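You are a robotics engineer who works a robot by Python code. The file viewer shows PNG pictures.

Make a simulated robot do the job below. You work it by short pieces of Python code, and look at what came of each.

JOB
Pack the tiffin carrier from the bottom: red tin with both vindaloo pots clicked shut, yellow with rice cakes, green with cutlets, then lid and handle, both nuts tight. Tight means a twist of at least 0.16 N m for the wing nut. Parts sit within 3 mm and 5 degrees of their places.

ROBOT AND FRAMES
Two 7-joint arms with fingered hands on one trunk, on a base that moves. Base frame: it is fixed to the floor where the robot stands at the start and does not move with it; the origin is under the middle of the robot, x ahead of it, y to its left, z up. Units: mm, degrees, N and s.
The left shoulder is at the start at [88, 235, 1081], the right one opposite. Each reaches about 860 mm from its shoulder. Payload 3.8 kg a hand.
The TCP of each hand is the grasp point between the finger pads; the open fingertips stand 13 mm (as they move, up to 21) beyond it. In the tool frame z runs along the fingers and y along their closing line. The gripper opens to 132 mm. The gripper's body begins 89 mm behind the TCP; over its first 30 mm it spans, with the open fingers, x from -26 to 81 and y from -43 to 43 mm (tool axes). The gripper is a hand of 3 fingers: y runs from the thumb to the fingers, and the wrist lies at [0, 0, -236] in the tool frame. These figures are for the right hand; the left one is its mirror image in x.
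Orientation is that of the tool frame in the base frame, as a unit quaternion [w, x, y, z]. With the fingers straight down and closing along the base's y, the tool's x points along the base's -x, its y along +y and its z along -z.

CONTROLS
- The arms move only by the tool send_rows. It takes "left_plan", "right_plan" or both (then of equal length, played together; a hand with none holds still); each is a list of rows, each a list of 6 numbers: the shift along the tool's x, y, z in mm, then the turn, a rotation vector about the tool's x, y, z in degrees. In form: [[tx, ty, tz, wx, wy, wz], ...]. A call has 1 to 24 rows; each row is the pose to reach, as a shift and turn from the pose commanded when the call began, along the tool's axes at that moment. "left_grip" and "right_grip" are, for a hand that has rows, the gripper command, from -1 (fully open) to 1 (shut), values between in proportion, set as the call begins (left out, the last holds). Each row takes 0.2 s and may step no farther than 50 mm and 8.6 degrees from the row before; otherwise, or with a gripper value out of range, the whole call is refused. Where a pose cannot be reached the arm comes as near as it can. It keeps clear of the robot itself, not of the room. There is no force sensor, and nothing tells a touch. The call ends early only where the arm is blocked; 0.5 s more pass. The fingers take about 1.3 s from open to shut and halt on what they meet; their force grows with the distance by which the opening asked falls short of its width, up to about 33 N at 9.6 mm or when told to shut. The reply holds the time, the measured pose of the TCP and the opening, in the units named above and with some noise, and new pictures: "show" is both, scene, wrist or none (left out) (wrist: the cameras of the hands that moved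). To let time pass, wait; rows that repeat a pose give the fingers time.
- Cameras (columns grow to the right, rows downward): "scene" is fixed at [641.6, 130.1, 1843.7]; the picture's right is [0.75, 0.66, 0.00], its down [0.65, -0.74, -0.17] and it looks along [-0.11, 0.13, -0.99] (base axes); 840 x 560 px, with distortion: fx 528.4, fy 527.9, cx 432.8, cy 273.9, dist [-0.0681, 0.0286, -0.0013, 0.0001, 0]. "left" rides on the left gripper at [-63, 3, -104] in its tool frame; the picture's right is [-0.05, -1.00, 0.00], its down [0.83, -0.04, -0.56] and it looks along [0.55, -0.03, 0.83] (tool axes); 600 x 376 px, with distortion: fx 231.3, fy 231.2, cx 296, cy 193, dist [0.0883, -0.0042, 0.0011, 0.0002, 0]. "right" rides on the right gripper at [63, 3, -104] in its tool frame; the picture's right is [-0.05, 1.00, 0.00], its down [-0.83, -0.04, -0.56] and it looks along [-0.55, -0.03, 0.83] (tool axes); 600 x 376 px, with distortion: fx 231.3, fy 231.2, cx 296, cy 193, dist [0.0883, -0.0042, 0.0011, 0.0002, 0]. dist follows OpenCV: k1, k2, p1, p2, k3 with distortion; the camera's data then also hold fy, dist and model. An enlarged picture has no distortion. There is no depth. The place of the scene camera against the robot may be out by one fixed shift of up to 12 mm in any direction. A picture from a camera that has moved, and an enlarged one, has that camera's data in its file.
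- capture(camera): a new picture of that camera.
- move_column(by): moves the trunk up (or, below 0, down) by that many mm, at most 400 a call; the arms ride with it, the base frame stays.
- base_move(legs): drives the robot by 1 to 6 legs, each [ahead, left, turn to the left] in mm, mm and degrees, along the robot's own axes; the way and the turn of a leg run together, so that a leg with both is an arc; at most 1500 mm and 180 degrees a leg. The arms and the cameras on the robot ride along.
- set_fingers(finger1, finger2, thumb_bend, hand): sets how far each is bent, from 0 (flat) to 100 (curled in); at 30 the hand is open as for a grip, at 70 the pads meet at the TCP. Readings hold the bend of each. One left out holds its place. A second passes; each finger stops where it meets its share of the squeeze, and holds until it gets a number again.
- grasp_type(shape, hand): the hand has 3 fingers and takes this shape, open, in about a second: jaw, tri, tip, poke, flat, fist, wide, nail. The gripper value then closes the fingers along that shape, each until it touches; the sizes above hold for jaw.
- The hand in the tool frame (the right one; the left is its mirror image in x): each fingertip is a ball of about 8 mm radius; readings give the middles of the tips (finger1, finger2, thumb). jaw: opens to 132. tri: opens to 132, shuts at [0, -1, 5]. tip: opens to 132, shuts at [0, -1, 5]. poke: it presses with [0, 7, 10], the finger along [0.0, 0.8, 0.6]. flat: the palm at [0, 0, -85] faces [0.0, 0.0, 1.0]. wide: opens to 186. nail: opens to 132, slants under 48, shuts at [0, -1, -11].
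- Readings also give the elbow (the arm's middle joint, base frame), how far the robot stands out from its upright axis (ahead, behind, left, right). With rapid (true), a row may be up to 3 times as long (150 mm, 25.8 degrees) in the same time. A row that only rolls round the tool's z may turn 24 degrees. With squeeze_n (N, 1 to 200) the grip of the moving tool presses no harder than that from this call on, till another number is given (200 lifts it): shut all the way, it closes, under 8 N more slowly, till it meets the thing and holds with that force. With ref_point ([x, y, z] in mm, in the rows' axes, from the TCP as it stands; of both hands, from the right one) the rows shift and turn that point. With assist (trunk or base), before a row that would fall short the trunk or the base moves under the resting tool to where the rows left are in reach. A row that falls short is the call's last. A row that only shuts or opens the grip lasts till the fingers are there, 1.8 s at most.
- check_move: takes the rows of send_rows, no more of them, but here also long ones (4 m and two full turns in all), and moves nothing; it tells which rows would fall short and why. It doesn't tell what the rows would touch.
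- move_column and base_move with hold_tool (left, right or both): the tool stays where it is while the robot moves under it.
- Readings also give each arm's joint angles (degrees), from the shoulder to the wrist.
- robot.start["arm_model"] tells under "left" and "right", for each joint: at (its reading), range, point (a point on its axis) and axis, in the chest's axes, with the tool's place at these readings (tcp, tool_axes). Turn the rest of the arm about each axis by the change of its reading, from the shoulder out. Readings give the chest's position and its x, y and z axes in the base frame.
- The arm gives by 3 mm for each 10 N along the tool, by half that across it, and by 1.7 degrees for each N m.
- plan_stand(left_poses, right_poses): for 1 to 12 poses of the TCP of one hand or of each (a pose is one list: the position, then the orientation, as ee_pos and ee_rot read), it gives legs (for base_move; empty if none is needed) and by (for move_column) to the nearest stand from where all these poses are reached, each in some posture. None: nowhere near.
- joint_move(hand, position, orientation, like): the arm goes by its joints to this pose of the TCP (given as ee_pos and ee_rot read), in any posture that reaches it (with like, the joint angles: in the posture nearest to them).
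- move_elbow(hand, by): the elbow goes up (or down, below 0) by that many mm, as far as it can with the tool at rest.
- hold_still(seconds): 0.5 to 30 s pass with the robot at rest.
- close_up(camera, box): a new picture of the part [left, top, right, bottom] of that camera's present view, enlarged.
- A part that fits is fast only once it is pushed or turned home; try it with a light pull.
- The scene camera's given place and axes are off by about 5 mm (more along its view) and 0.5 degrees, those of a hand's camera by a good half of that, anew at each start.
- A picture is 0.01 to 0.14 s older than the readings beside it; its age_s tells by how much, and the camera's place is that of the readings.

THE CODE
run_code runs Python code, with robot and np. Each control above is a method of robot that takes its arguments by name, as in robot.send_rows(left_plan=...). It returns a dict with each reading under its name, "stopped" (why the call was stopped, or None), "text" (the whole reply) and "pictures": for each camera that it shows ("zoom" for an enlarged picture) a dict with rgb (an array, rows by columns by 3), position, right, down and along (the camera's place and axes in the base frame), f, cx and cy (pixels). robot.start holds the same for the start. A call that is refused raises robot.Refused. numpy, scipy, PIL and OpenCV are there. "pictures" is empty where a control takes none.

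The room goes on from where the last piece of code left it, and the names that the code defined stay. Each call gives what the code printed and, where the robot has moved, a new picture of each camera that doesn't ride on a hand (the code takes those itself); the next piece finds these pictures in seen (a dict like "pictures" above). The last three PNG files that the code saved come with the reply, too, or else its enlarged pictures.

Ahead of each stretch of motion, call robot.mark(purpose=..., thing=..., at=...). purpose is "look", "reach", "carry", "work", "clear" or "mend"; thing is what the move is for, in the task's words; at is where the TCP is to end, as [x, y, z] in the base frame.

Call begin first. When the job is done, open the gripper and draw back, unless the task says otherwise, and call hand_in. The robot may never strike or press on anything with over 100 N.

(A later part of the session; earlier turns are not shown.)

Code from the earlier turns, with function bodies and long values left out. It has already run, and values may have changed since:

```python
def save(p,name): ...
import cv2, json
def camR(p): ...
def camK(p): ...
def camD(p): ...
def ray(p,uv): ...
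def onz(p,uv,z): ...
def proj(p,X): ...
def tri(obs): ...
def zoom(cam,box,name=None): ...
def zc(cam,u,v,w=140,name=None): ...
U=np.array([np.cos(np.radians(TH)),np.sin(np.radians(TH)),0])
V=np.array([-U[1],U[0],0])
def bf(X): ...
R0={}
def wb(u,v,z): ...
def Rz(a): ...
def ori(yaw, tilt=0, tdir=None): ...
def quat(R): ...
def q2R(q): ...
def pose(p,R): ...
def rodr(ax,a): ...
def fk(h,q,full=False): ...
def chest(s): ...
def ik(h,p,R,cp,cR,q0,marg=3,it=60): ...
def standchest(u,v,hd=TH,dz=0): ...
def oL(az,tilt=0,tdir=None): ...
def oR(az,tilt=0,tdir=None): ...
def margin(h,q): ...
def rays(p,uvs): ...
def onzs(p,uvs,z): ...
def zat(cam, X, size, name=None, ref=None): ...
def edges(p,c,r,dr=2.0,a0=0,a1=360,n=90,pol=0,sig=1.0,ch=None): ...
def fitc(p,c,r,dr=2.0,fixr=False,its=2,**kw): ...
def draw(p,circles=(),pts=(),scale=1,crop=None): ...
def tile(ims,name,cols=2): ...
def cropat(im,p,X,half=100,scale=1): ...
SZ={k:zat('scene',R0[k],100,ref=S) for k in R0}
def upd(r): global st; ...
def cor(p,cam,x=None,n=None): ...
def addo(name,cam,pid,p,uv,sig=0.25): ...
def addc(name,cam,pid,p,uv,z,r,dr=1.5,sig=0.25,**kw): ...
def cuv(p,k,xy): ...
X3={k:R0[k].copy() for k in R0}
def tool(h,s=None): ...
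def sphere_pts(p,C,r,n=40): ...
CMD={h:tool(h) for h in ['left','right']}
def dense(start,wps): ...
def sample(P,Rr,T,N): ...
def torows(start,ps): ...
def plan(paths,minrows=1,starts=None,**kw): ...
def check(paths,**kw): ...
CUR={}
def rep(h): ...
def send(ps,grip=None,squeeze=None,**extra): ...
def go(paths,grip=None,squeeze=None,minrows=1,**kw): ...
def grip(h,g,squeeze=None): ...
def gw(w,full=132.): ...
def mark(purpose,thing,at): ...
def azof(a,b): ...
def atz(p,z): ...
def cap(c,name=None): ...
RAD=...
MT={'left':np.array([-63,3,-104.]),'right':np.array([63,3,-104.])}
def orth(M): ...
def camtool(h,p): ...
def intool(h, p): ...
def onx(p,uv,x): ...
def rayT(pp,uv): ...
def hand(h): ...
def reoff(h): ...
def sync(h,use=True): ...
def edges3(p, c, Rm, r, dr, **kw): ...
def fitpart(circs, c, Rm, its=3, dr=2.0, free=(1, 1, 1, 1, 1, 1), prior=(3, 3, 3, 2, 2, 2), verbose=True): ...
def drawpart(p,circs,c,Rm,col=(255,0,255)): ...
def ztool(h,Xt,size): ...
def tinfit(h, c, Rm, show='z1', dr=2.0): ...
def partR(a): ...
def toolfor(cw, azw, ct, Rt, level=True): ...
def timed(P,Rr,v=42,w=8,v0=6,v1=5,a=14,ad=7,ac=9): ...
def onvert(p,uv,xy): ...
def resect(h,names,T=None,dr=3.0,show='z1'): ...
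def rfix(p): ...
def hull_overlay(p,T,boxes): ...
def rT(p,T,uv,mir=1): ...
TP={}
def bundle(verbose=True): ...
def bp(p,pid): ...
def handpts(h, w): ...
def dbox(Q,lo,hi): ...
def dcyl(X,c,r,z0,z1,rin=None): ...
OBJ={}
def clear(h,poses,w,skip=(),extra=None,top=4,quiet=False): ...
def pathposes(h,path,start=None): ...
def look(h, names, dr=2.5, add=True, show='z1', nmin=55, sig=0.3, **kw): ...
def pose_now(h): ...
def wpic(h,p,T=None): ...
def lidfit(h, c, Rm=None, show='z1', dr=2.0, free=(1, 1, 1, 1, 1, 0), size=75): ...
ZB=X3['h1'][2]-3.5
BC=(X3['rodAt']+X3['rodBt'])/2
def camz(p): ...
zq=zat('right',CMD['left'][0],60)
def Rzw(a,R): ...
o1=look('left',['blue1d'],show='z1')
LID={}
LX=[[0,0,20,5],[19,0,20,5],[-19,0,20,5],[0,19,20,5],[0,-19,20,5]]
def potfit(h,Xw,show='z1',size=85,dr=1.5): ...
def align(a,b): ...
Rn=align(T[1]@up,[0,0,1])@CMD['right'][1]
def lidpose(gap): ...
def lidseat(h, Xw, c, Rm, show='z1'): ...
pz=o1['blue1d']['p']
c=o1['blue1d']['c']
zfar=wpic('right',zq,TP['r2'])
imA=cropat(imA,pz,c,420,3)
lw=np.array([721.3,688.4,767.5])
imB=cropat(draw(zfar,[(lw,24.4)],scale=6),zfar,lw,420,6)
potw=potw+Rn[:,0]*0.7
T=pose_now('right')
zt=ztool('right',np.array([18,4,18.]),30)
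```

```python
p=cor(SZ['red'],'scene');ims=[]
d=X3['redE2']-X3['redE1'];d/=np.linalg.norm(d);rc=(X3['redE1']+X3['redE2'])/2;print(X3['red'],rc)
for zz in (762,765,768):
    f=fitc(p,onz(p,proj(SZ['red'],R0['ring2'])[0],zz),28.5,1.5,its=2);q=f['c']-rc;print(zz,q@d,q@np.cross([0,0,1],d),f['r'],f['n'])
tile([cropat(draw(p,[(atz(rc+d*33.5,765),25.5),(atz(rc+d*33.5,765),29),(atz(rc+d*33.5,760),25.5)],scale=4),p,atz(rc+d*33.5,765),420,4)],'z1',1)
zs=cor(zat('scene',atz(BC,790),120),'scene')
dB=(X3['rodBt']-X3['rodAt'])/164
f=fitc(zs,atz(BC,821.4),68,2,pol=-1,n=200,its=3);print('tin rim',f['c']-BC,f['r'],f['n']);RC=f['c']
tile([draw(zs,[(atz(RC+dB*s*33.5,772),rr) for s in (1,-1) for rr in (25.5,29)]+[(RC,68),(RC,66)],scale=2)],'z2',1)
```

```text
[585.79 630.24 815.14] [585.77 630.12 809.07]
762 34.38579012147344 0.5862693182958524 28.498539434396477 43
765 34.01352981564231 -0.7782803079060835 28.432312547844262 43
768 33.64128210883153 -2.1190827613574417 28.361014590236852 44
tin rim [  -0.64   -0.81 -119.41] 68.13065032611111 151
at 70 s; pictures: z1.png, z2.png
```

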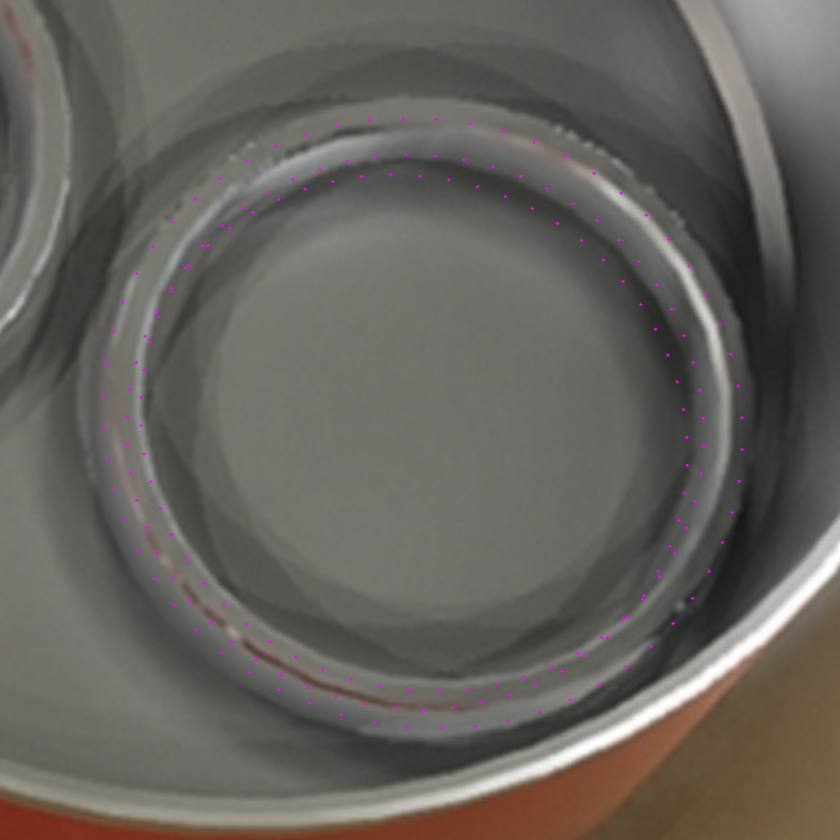

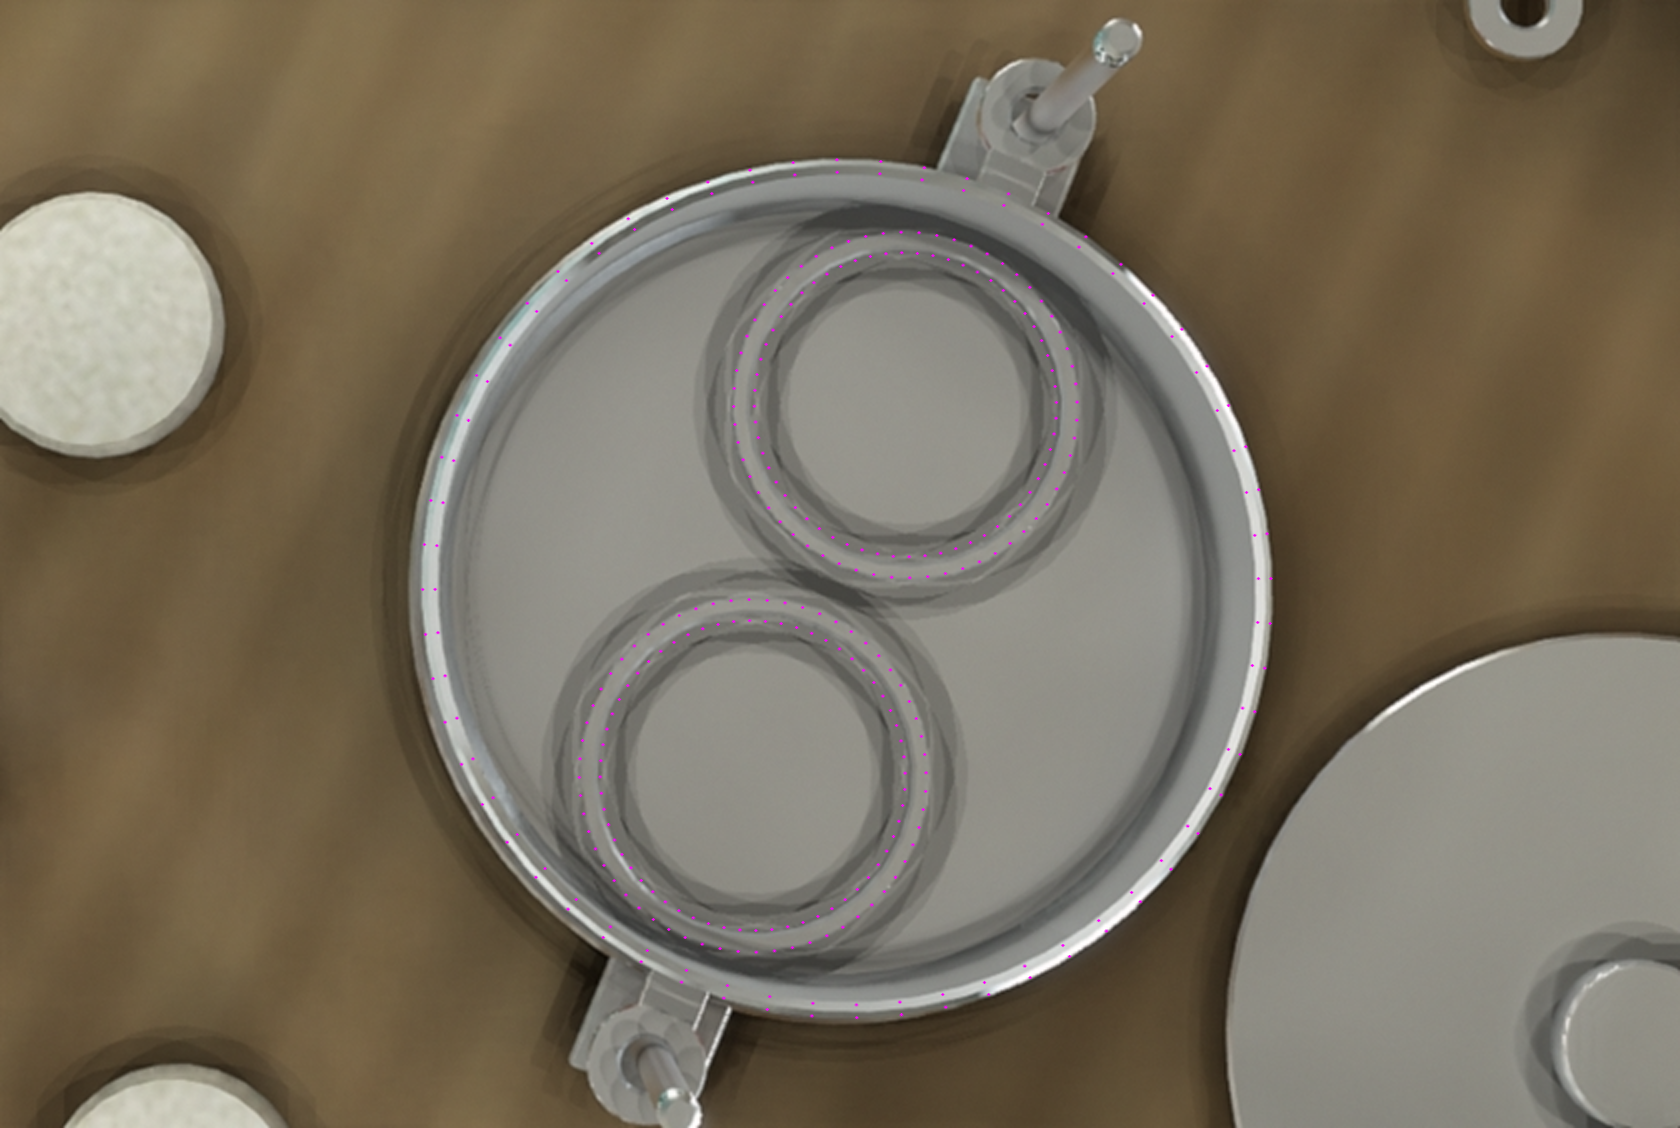

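```python
OBJ['stack']=(RC,68,ZB,821.5,65.3);del OBJ['pot2']
RING={'A':atz(RC-dB*33.3,768.9),'B':atz(RC+dB*33.3,768.9)}
def potpose(h,ring,gap,R0_,c,Rm):
    R=align(R0_@Rm[:,2],[0,0,1])@R0_
    return (RING[ring]+[0,0,37.5+gap]-R@c,R)
def potx(c): return [[c[0]+16.5*np.cos(a),c[1]+16.5*np.sin(a),c[2]+zz,8] for a in np.arange(0,6.28,.52) for zz in (6,18,29.5)]
cR_,RR_=LID['right']
for az in (225,235,245):
    pf,Rf=potpose('right','B',0,oR(az),cR_,RR_)
    clear('right',[(pf+[0,0,g],Rf) for g in range(0,70,5)],5,skip=['board'])
pf,Rf=potpose('right','B',0,oR(235),cR_,RR_);Rc_=CMD['right'][1];p0=CMD['right'][0]
seg1=[(p0-U*12+V*8+[0,0,22],Rc_,12),(wb(345,140,858),Rzw(18,Rc_))]
seg2=[(wb(318,215,888),Rzw(-12,Rf),45),(wb(222,222,888),Rf,22),(pf+[0,0,64],Rf)]
clear('right',pathposes('right',seg1+seg2),5,extra=potx(cR_),top=6);check({'right':seg1+seg2+[(pf,Rf)]})
```

```text
clear right [('stack', -0.1), ('rodBt', 8.2), ('rodAt', 51.2), ('lid', 79.9)]
  clear right [('stack', 0.7), ('rodBt', 13.0), ('rodAt', 40.5), ('lid', 78.0)]
  clear right [('stack', 1.8), ('rodBt', 14.5), ('rodAt', 31.7), ('lid', 77.0)]
  clear right [('board', 5.5), ('stack', 11.4), ('rodBt', 13.7), ('sillR', 13.7), ('rice3', 17.9), ('lidE1', 19.3)]
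18 rows; every row is in reach
right fingertips at the last pose, as now bent (base frame): [[657.0, 212.0, 820.0], [663.0, 235.0, 819.0], [677.0, 219.0, 820.0]]
at 70 s; pictures: scene
```

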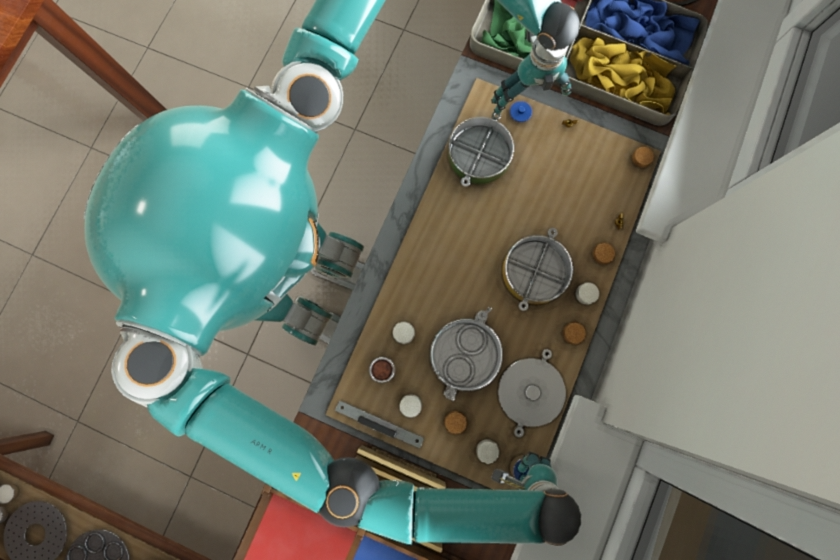

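```python
for az in (250,260,270,280):
    pf,Rf=potpose('right','B',0,oR(az),cR_,RR_)
    clear('right',[(pf+[0,0,g],Rf) for g in range(0,70,5)],14,skip=['board'])
mark('carry','vindaloo pot',pf)
go({'right':seg1},v=30);hand('right');sync('right')
LID['right']=lidfit('right',*LID['right'],show='z1')
```

```text
clear right [('stack', 1.2), ('rodBt', 14.9), ('rodAt', 28.3), ('lid', 74.7)]
  clear right [('stack', 3.0), ('rodBt', 12.0), ('rodAt', 24.8), ('lid', 75.0)]
  clear right [('stack', 5.0), ('rodBt', 6.9), ('rodAt', 26.2), ('lid', 76.3)]
  clear right [('stack', 1.4), ('rodBt', 4.4), ('rodAt', 32.1), ('lid', 78.6)]
right at [344.9 139.4 859.1] err [ 0.07 -0.59  1.1 ] [ 0.03 -0.31 -0.06] w 4.8 q [111.8, 39.0, -70.2, 59.3, 90.5, -93.2, -67.3]
right clock 72.4 w 4.8 bend [69.0, 69.0, 70.0] [[12.2, 10.3, 4.6], [-12.3, 10.5, 5.1], [0.3, -8.1, 2.8]]
right cam [-1.23 -0.5   2.55] read [ 0.07 -0.59  1.1 ] rot [ 0.01 -0.23 -0.04]
  fit [(66, 65, -0.0), (39, 25, -0.01)]
  lid in tool [-0.41  4.29 16.47] up [0.03, 0.049, -0.998]
at 72 s; pictures: scene, z1.png
```

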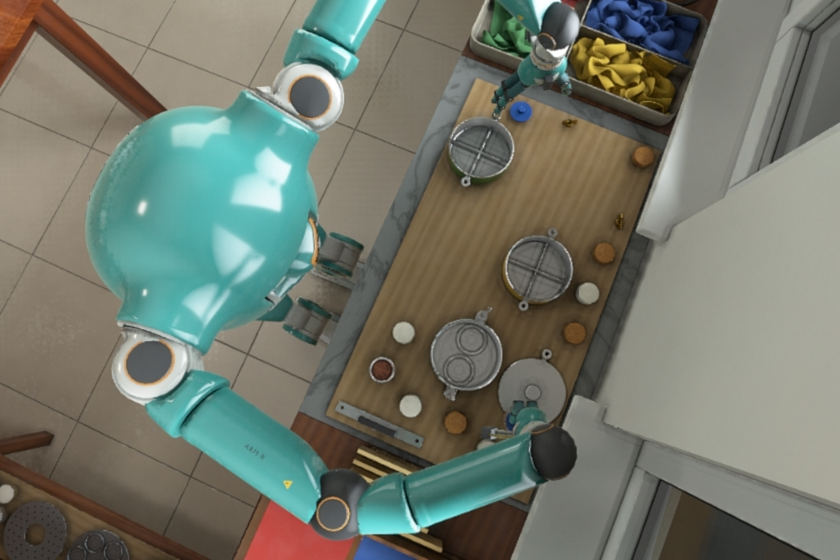

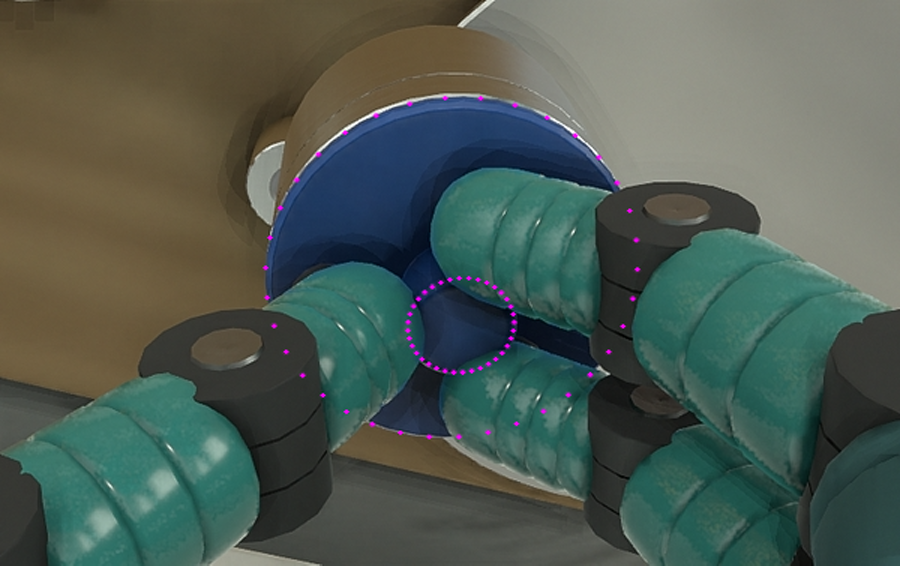

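```python
def potheld(h,c,Rm,show='z1'):
    z=ztool(h,c+[0,0,12],80);B=[-1,0,1];cd=Rm.T@(MT[h]-c);a=np.degrees(np.arctan2(cd[1],cd[0]))
    circs=[(z,(0,0,0),24.5,dict(n=120,pol=-1,ch=B)),(z,(0,0,-37.3),24.1,dict(n=70,a0=a-65,a1=a+65,dr=1.6))]
    c,Rm=fitpart(circs,c,Rm,dr=2,free=(1,1,1,1,1,0),prior=(3,3,3,4,4,4))
    if show: tile([cv2.resize(drawpart(z,circs,c,Rm),None,fx=2,fy=2,interpolation=cv2.INTER_CUBIC)],show,1)
    print('  pot in tool',c,'up',Rm[:,2].round(3).tolist());return c,Rm
LID['right']=cR_,RR_=potheld('right',*LID['right'],show='z2')
pf,Rf=potpose('right','B',0,oR(260),cR_,RR_)
seg2=[(wb(325,232,888),Rzw(-18,Rf),45),(wb(216,238,888),Rf,16),(pf+[0,0,62],Rf,8),(pf+[0,0,13],Rf)]
o_=clear('right',pathposes('right',seg2),5,extra=potx(cR_),top=6)
if o_[0][1]>4:
    go({'right':seg2},v=32,v1=4,ad=5);hand('right');sync('right')
    LID['right']=cR_,RR_=potheld('right',*LID['right'],show=None)
    T=pose_now('right');Rw=T[1].T;zt=ztool('right',Rw@(atz(RC,800)-T[0]),170)
    circs=[(zt,(0,0,0),68,dict(n=200)),(zt,(0,0,0),65.3,dict(n=200))]
    cw=Rw@(RC-T[0]);c,_=fitpart(circs,cw,Rw,dr=1.3,free=(1,1,1,0,0,0),prior=(2,2,1,1,1,1));print('tin in tool',c,'expected',cw,'world shift',T[1]@(c-cw))
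    ex=[(zt,dB*s*33.3+[0,0,774.5-821.5],rr,{}) for s in (1,-1) for rr in (26.4,30)]
    tile([cv2.resize(drawpart(zt,circs+ex,c,Rw),None,fx=2.5,fy=2.5,interpolation=cv2.INTER_CUBIC)],'z1',1)
```

```text
fit [(66, 65, -0.01), (60, 56, 0.02)]
  pot in tool [-0.08  4.35 15.73] up [0.013, 0.051, -0.999]
  clear right [('stack', 7.7), ('rodBt', 16.4), ('board', 23.7), ('rodAt', 25.3), ('lidE1', 31.9), ('lidknob', 40.5)]
right at [214.5 256.  834.9] err [-0.09  0.87  0.01] [ 0.1   0.2  -0.23] w 4.8 q [110.0, 34.1, -70.7, 86.4, 90.0, -93.0, -95.8]
right clock 76.3 w 4.8 bend [69.0, 69.0, 70.0] [[12.2, 10.3, 4.6], [-12.3, 10.5, 5.1], [0.3, -8.1, 2.8]]
right cam [-1.44 -0.11  0.74] read [-0.09  0.87  0.01] rot [ 0.08  0.26 -0.26]
  fit [(68, 65, -0.02), (70, 70, 0.01)]
  pot in tool [-0.24  4.35 15.82] up [0.007, 0.05, -0.999]
  fit [(78, 72, -0.06), (105, 97, 0.03)]
tin in tool [33.34 -1.53 13.3 ] expected [32.99 -1.65 13.92] world shift [-0.03 -0.35  0.64]
at 76 s; pictures: scene, z2.png, z1.png
```

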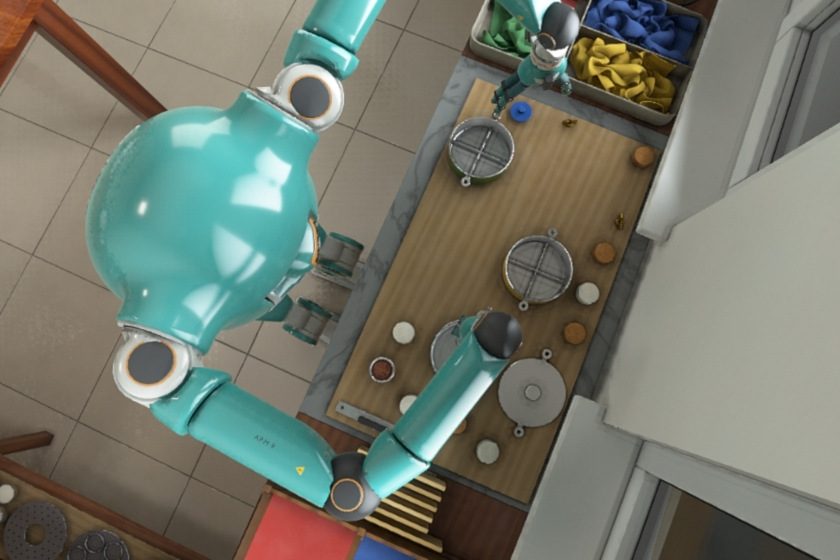

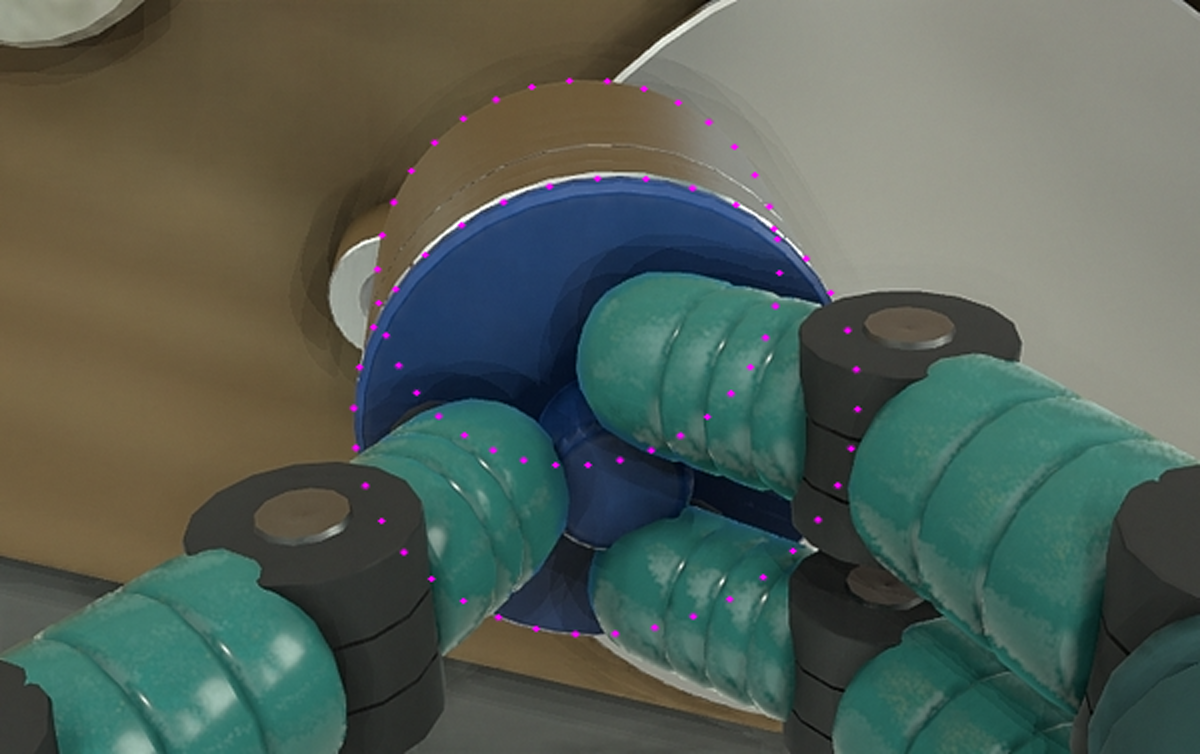

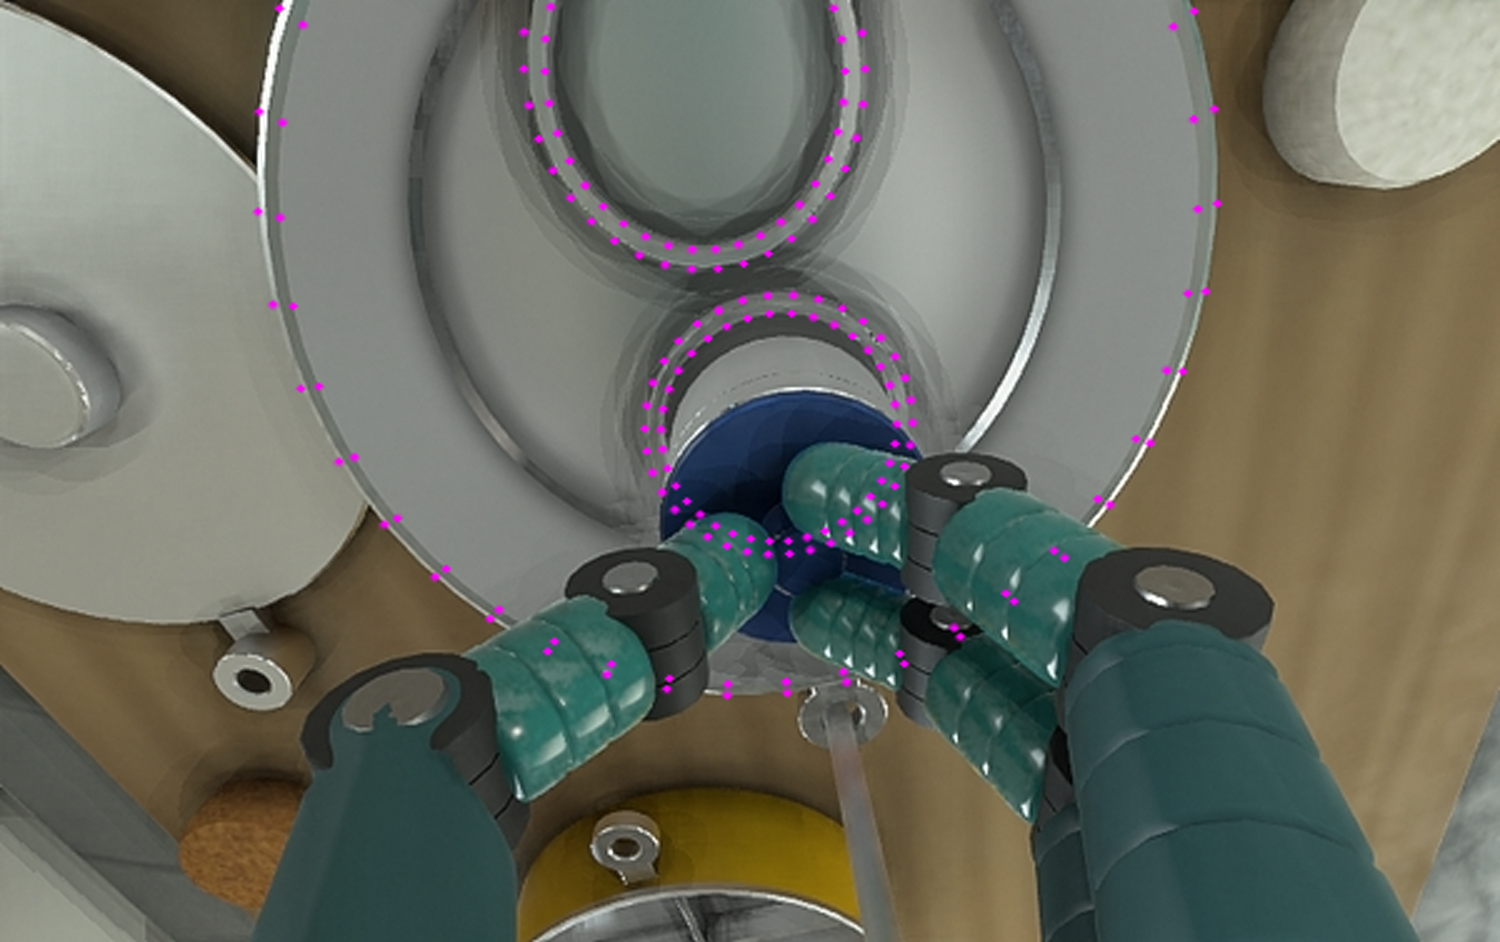

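```python
p0,Rc_=CMD['right'];pd=p0+[0,-0.3,-13.3]
mark('carry','vindaloo pot',pd)
send({'right':[(p0+(pd-p0)*s,Rc_) for s in (.2,.45,.7,.88,1)]});hand('right');sync('right',False)
LID['right']=potheld('right',*LID['right'],show=None)
def tinpose(h,Cw,show='z1',ex=(),size=170,ring=True):
    T=pose_now(h);Rw=T[1].T;zt=ztool(h,Rw@(np.array(Cw)-[0,0,20]-T[0]),size)
    circs=[(zt,(0,0,0),68,dict(n=200)),(zt,(0,0,0),65.3,dict(n=200))]
    cw=Rw@(Cw-T[0]);c,_=fitpart(circs,cw,Rw,dr=1.3,free=(1,1,1,0,0,0),prior=(2,2,1.5,1,1,1));print('  tin in tool',c,'world shift',T[1]@(c-cw))
    if show: tile([cv2.resize(drawpart(zt,circs+[(zt,a,b,{}) for a,b in ex],c,Rw),None,fx=2.5,fy=2.5,interpolation=cv2.INTER_CUBIC)],show,1)
    return c,T[1]
c,Rw_=tinpose('right',RC);print('lid ref rel. rim',Rw_@(LID['right'][0]-c),'ring',dB*33.3)
o=look('scene',['pot1'],show=None,add=False)
pb=cor(zat('scene',X3['blue1d'],60),'scene');T=pose_now('left');zl=wpic('left',zat('left',X3['blue1d'],80))
f=fitc(zl,onz(wpic('left',CUR['left']),(575/2,259/2),766),24.4,2.5,its=3,pol=-1,ch=[-1,0,1]);print(f['c'],f['r'],f['n'])
f2=fitc(pb,f['c'],24.4,2,its=3,pol=-1,ch=[-1,0,1]);print(f2['c'],f2['n'])
```

```text
right at [214.1 255.8 824.1] err [-0.4   0.83  2.47] [ 0.08  0.14 -0.17] w 4.8 q [108.9, 33.7, -71.3, 86.1, 88.9, -92.1, -96.1]
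right clock 77.6 w 4.8 bend [69.0, 69.0, 70.0] [[12.2, 10.3, 4.6], [-12.3, 10.5, 5.1], [0.3, -8.1, 2.8]]
right cam [0.41 0.68 1.86] read [-0.4   0.83  2.47] rot [ 0.09  0.16 -0.2 ]
  fit [(73, 66, -0.03), (70, 67, 0.02)]
  pot in tool [-0.38  4.4  16.06] up [0.004, 0.055, -0.998]
  fit [(69, 41, -0.01), (70, 55, 0.03)]
  tin in tool [33.21 -0.74  1.26] world shift [0.04 0.07 0.99]
lid ref rel. rim [-10.68  32.24 -14.82] ring [-10.38  31.63   0.  ]
pot1 d [ 0.04 -0.  ] r 24.46 85
[422.51 671.62 766.  ] 24.113070555290186 90
[423.23 672.05 766.  ] 77
at 78 s; pictures: scene, z1.png
```

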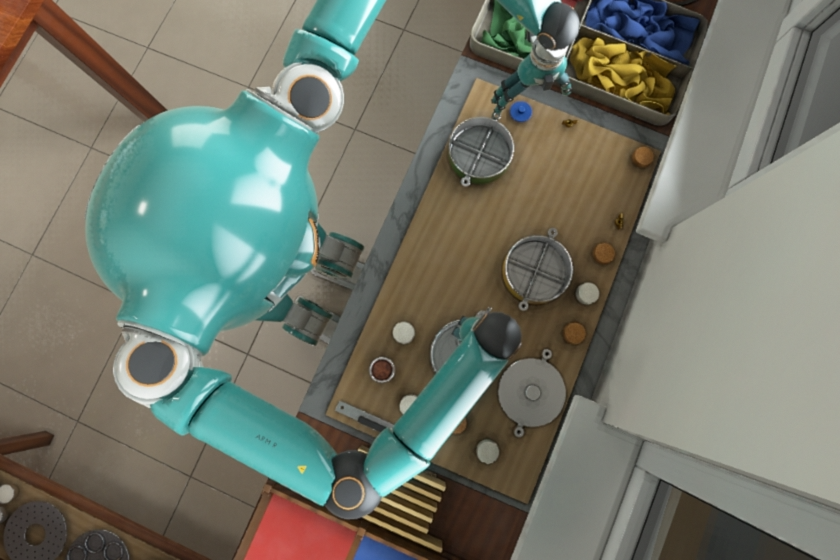

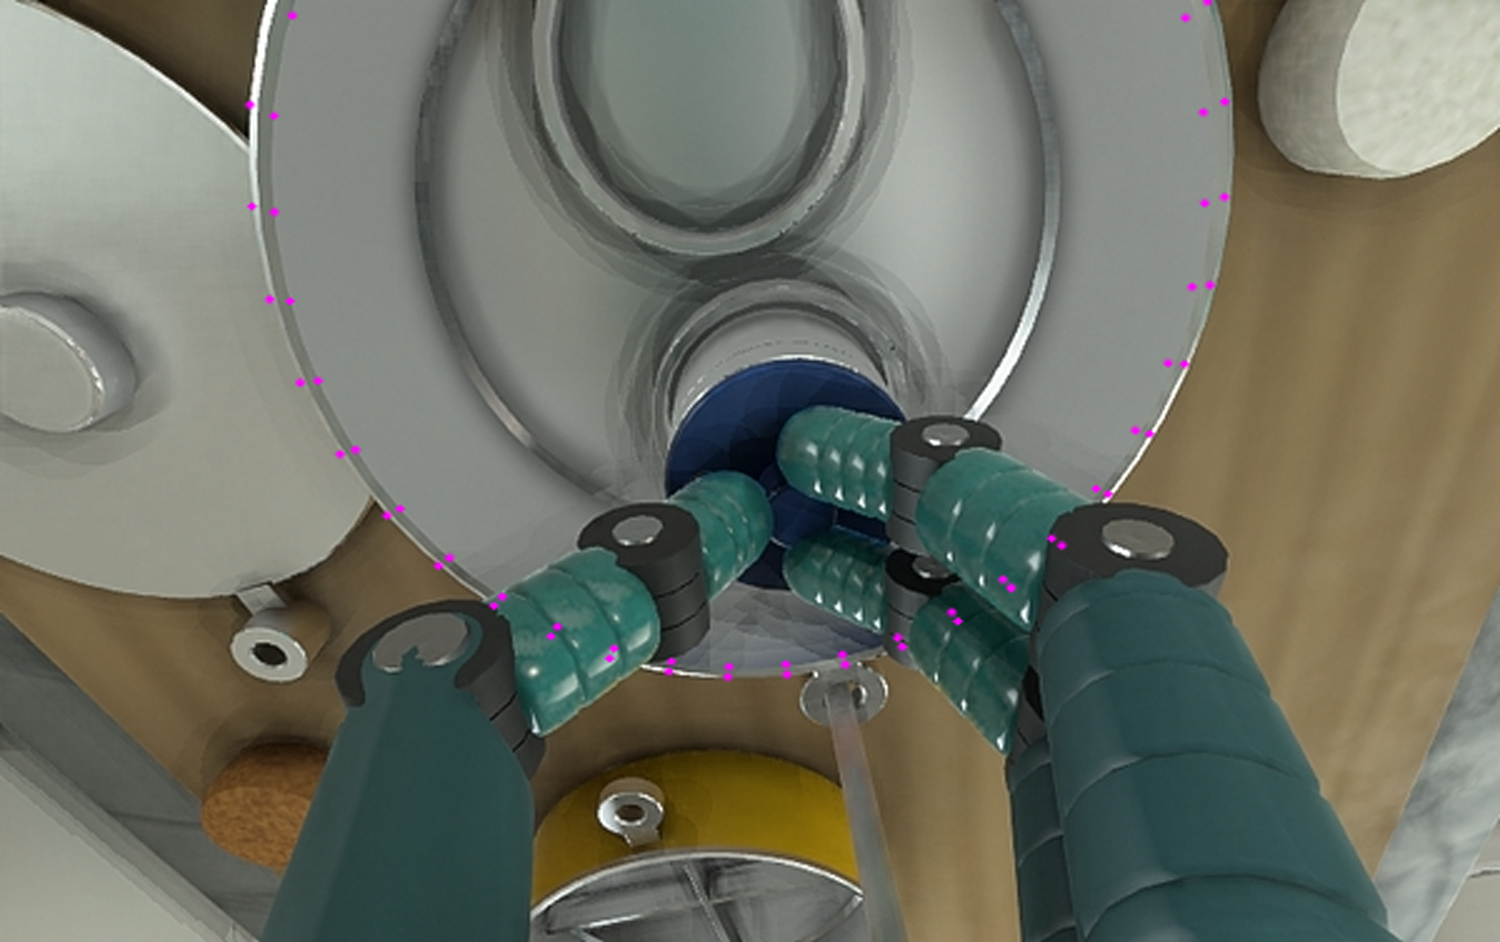

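```python
X3['blue4d']=(f['c']+f2['c'])/2;RAD['blue4d']=(24.4,-1)
OBJ['potB']=(RING['B'],24.6,769,808,None)
T=pose_now('left');c,_=lidfit('left',T[1].T@(X3['blue4d']-T[0]),T[1].T,free=(1,1,1,0,0,0),show=None)
w=(CMD['left'][0]+T[1]@c+CMD['left'][0]+X3['blue4d']-T[0])/2;RL=CMD['left'][1];tl=w-RL@np.array([0,2.0,15.9]);print(w,tl)
p0,Rc_=CMD['right'];pr3=atz(X3['rice3'],850)
pathR=[(atz(p0,852),Rc_,14),(wb(222,238,860),Rc_,14),(wb(330,228,865),oR(240),50),(pr3,oR(200))]
clear('right',pathposes('right',pathR),15,top=5)
ps=plan({'right':pathR},v=36);ps['right']=[CMD['right']]+ps['right'];N=len(ps['right']);print(N)
pl0=CMD['left'][0];s=np.clip((np.arange(1,N+1)-0)/6,0,1);s=s*s*(3-2*s);s2=np.clip((np.arange(1,N+1)-5)/(N-5),0,1);s2=1-(1-s2)**2*(1+0.8*s2)
ps['left']=[(np.r_[pl0[:2]+(tl-pl0)[:2]*a,pl0[2]+(tl-pl0)[2]*b],RL) for a,b in zip(s,s2)];print([round(p[2]) for p,R in ps['left']])
mark('clear','vindaloo pot',pr3)
send(ps,grip={'right':gw(15),'left':gw(18)});hand('left');hand('right');sync('left');sync('right')
LID['left']=lidfit('left',np.array([0,2,15.9]),show='z1',free=(1,1,1,0,0,0))
zs=cor(zat('scene',atz(BC,790),150,'z2'),'scene')
```

```text
fit [(120, 120, -0.0), (48, 39, 0.16)]
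  lid in tool [-2.15 11.36 64.65] up [-0.001, 0.002, -1.0]
[423.05 671.43 764.66] [424.27 673.05 780.56]
  clear right [('potB', -0.2), ('stack', 1.9), ('rodBt', 10.0), ('rodAt', 22.0), ('board', 50.4)]
17
[828, 828, 828, 828, 828, 823, 818, 813, 807, 802, 797, 793, 789, 785, 783, 781, 781]
right at [322.2  65.6 851.7] err [0.82 1.14 1.7 ] [ 0.15 -0.07  0.04] w 15.3 q [106.8, 52.3, -69.5, 74.8, 89.6, -91.5, -65.9]
left at [124.2 760.9 781.5] err [-0.27  0.45  0.94] [ 0.05 -0.12 -0.05] w 18.7 q [81.9, 112.6, -82.0, 106.6, -77.9, 60.2, 49.2]
left clock 83.6 w 18.7 bend [65.0, 65.0, 64.0] [[-12.6, 17.0, 5.0], [12.7, 16.2, 5.0], [-0.4, -18.7, 3.9]]
right clock 83.6 w 15.3 bend [65.0, 65.0, 66.0] [[11.6, 16.5, 5.3], [-11.9, 16.1, 5.2], [-0.2, -17.6, 3.8]]
left cam [ 0.22 -0.18  2.1 ] read [-0.27  0.45  0.94] rot [ 0.06 -0.04 -0.05]
right cam [0.37 0.43 2.25] read [0.82 1.14 1.7 ] rot [ 0.19 -0.04 -0.04]
  fit [(72, 71, -0.01), (43, 35, 0.16)]
  lid in tool [ 0.43  1.49 16.55] up [0.0, 0.0, -1.0]
at 84 s; pictures: scene, z1.png, z2.png
```

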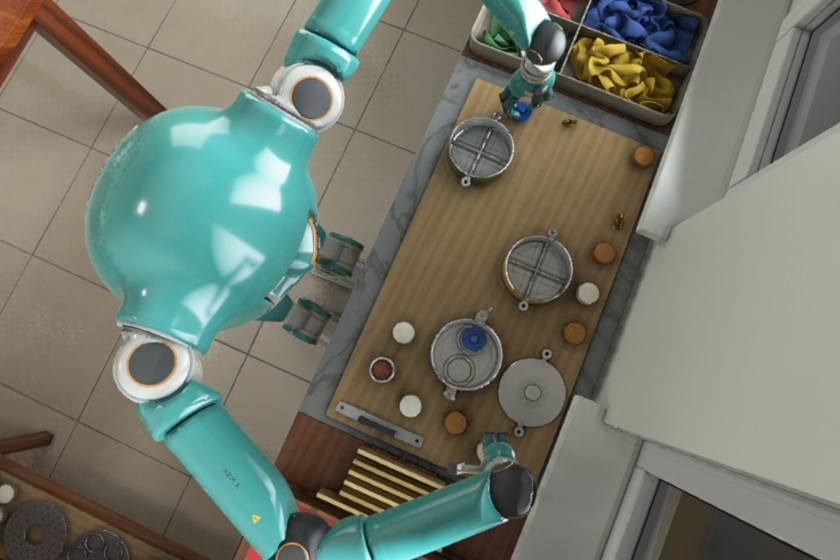

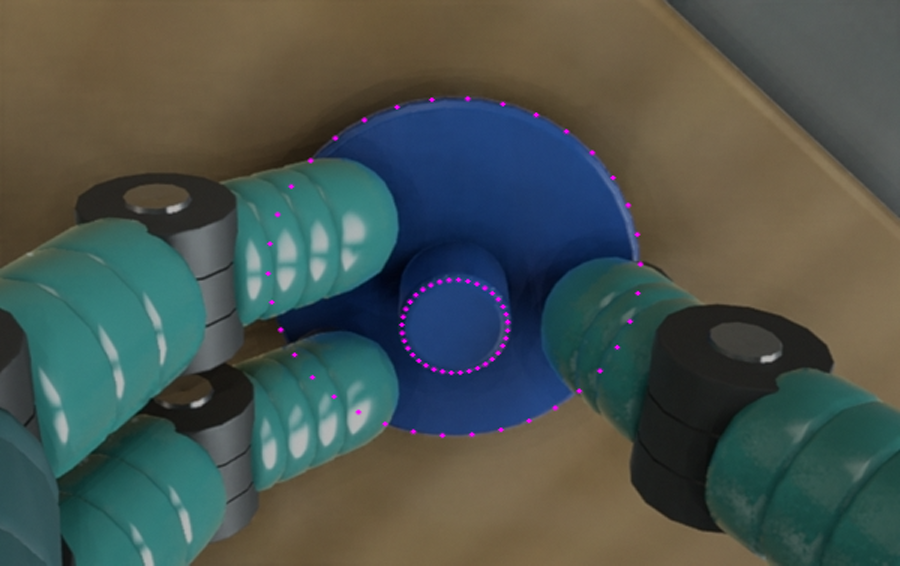

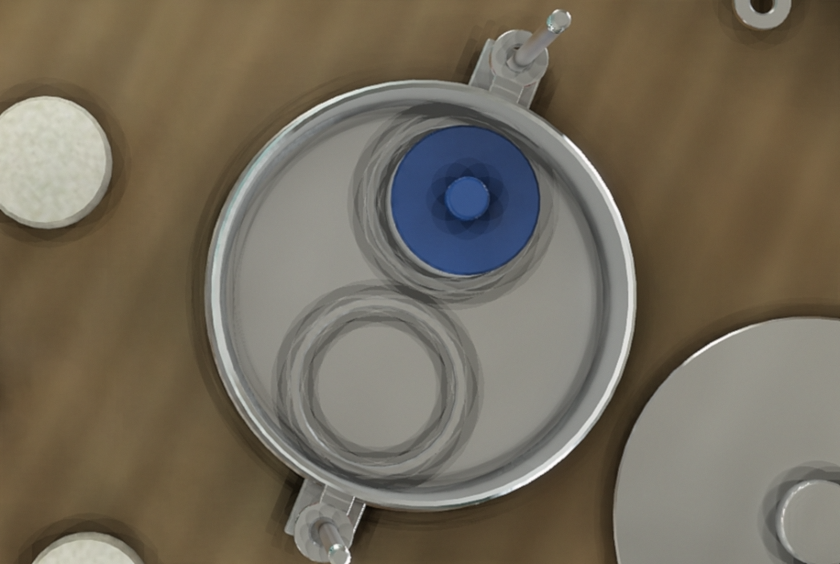

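```python
f=fitc(zs,atz(RING['B'],806.5),24.45,2,its=3,pol=-1,ch=[-1,0,1]);print('pot B off',f['c']-RING['B'],f['r'])
mark('reach','pot lid',CMD['left'][0])
grip('left',1,squeeze=9);hand('left');sync('left',False)
LID['left']=lidfit('left',LID['left'][0],show='z2')
mark('carry','pot lid',atz(X3['pot1'],812))
go({'left':[(CMD['left'][0]+[0,0,16],CMD['left'][1])]},v=10);hand('left');sync('left')
LID['left']=lidfit('left',*LID['left'],show='z1')
```

```text
pot B off [ 1.8   0.66 37.6 ] 24.23604429664823
left at [124.2 760.6 781.8] err [-0.12  0.21  1.07] [ 0.04 -0.1  -0.04] w 7.7 q [81.9, 112.6, -82.0, 106.6, -77.9, 60.2, 49.2]
left clock 84.3 w 7.7 bend [68.0, 67.0, 68.0] [[-12.3, 12.6, 4.0], [12.3, 13.6, 4.6], [-0.4, -11.9, 3.6]]
left cam [ 0.42 -0.35  2.16] read [-0.12  0.21  1.07] rot [ 0.04 -0.05 -0.05]
  fit [(69, 64, 0.01), (37, 32, 0.16)]
  lid in tool [ 0.73  3.95 17.77] up [-0.02, 0.002, -1.0]
left at [125.7 759.7 796.6] err [ 1.58 -0.19 -0.13] [-0.04  0.04 -0.04] w 5.5 q [82.7, 113.6, -80.5, 106.8, -77.0, 62.6, 48.9]
left clock 85.2 w 5.5 bend [69.0, 68.0, 70.0] [[-12.3, 10.3, 5.2], [11.8, 12.0, 4.3], [0.2, -7.0, 3.4]]
left cam [ 1.43 -0.42 -0.06] read [ 1.58 -0.19 -0.13] rot [-0.03  0.   -0.02]
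  fit [(65, 65, 0.01), (36, 28, 0.01)]
  lid in tool [ 0.41  4.96 15.94] up [-0.005, -0.024, -1.0]
at 85 s; pictures: scene, z2.png, z1.png
```

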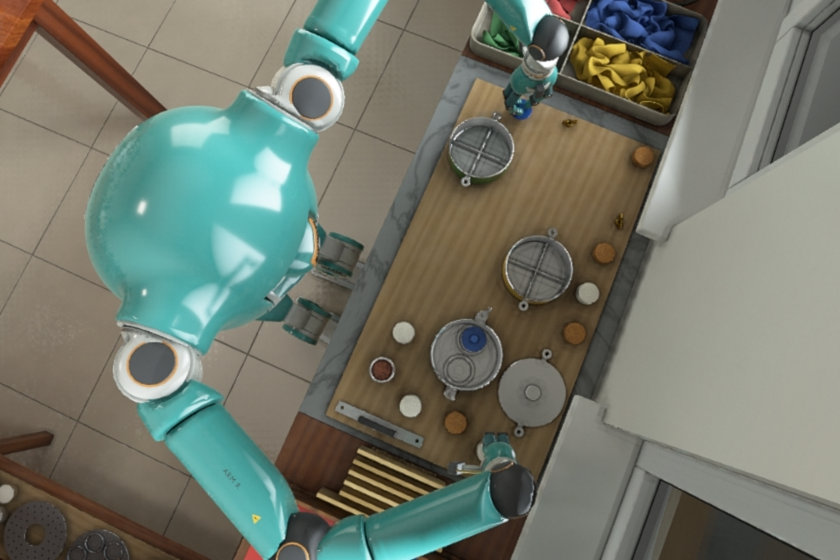

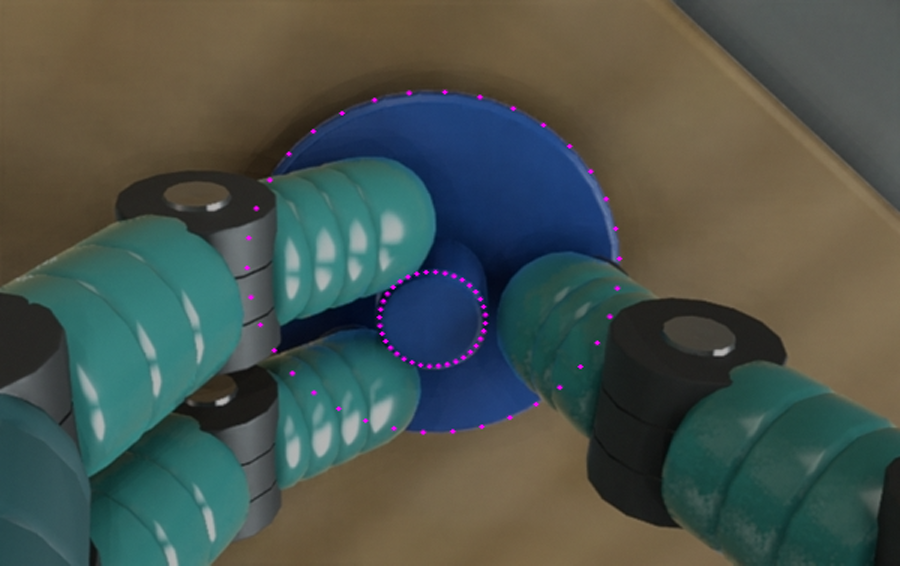

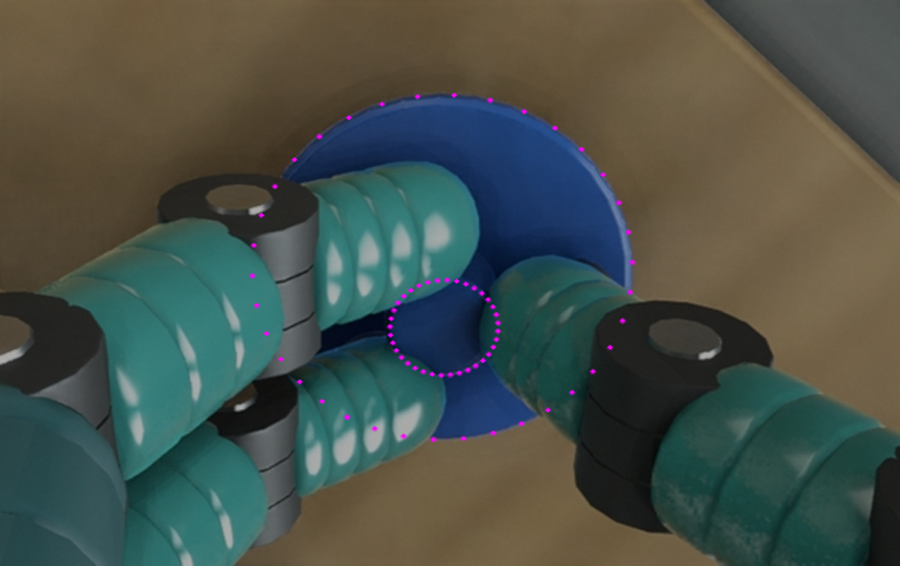

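```python
cL_,RL_=LID['left'];Rp=oL(100);Rp=align(Rp@np.array([-0.005,-0.015,-1]),[0,0,1])@Rp
pp=atz(X3['pot1'],X3['pot1'][2]+18.5)-Rp@cL_;p0=CMD['left'][0]
path=[(atz(p0,842)-V*20,CMD['left'][1],30),(wb(85,420,846),oL(115),80),(atz(pp,842),Rp,14),(pp,Rp)]
o_=clear('left',pathposes('left',path),5,extra=LX,top=6);r=check({'left':path})
if 'every row' in r['text'] and o_[0][1]>5:
    mark('carry','pot lid',pp)
    go({'left':path},v=42);hand('left');sync('left')
    LID['left']=lidfit('left',*LID['left'],show='z2')
    pc=potfit('left',X3['pot1'])
```

```text
clear left [('pot1', 9.2), ('board', 14.3), ('grE2', 16.9), ('gr', 18.7), ('grE1', 26.6), ('stack', 35.1)]
22 rows; every row is in reach
left fingertips at the last pose, as now bent (base frame): [[561.0, 68.0, 822.0], [571.0, 46.0, 822.0], [582.0, 66.0, 824.0]]
left at [ 73.6 133.2 827.9] err [0.75 1.19 0.66] [ 0.01 -0.05  0.16] w 4.4 q [115.1, 20.4, -76.0, 100.8, -92.7, 89.6, 117.2]
left clock 90.1 w 4.4 bend [69.0, 68.0, 70.0] [[-11.9, 8.7, 5.2], [11.6, 11.7, 4.5], [0.2, -7.0, 3.4]]
left cam [1.18 0.13 2.75] read [0.75 1.19 0.66] rot [ 0.01 -0.07  0.22]
  fit [(67, 65, -0.01), (38, 21, 0.05)]
  lid in tool [ 0.64  4.79 16.84] up [-0.016, 0.016, -1.0]
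  fit [(75, 63, -0.0), (50, 45, -0.01)]
  pot in tool [-0.32  6.96 35.13] was [ 0.54  5.76 35.13]
at 90 s; pictures: scene, z2.png, z1.png
```

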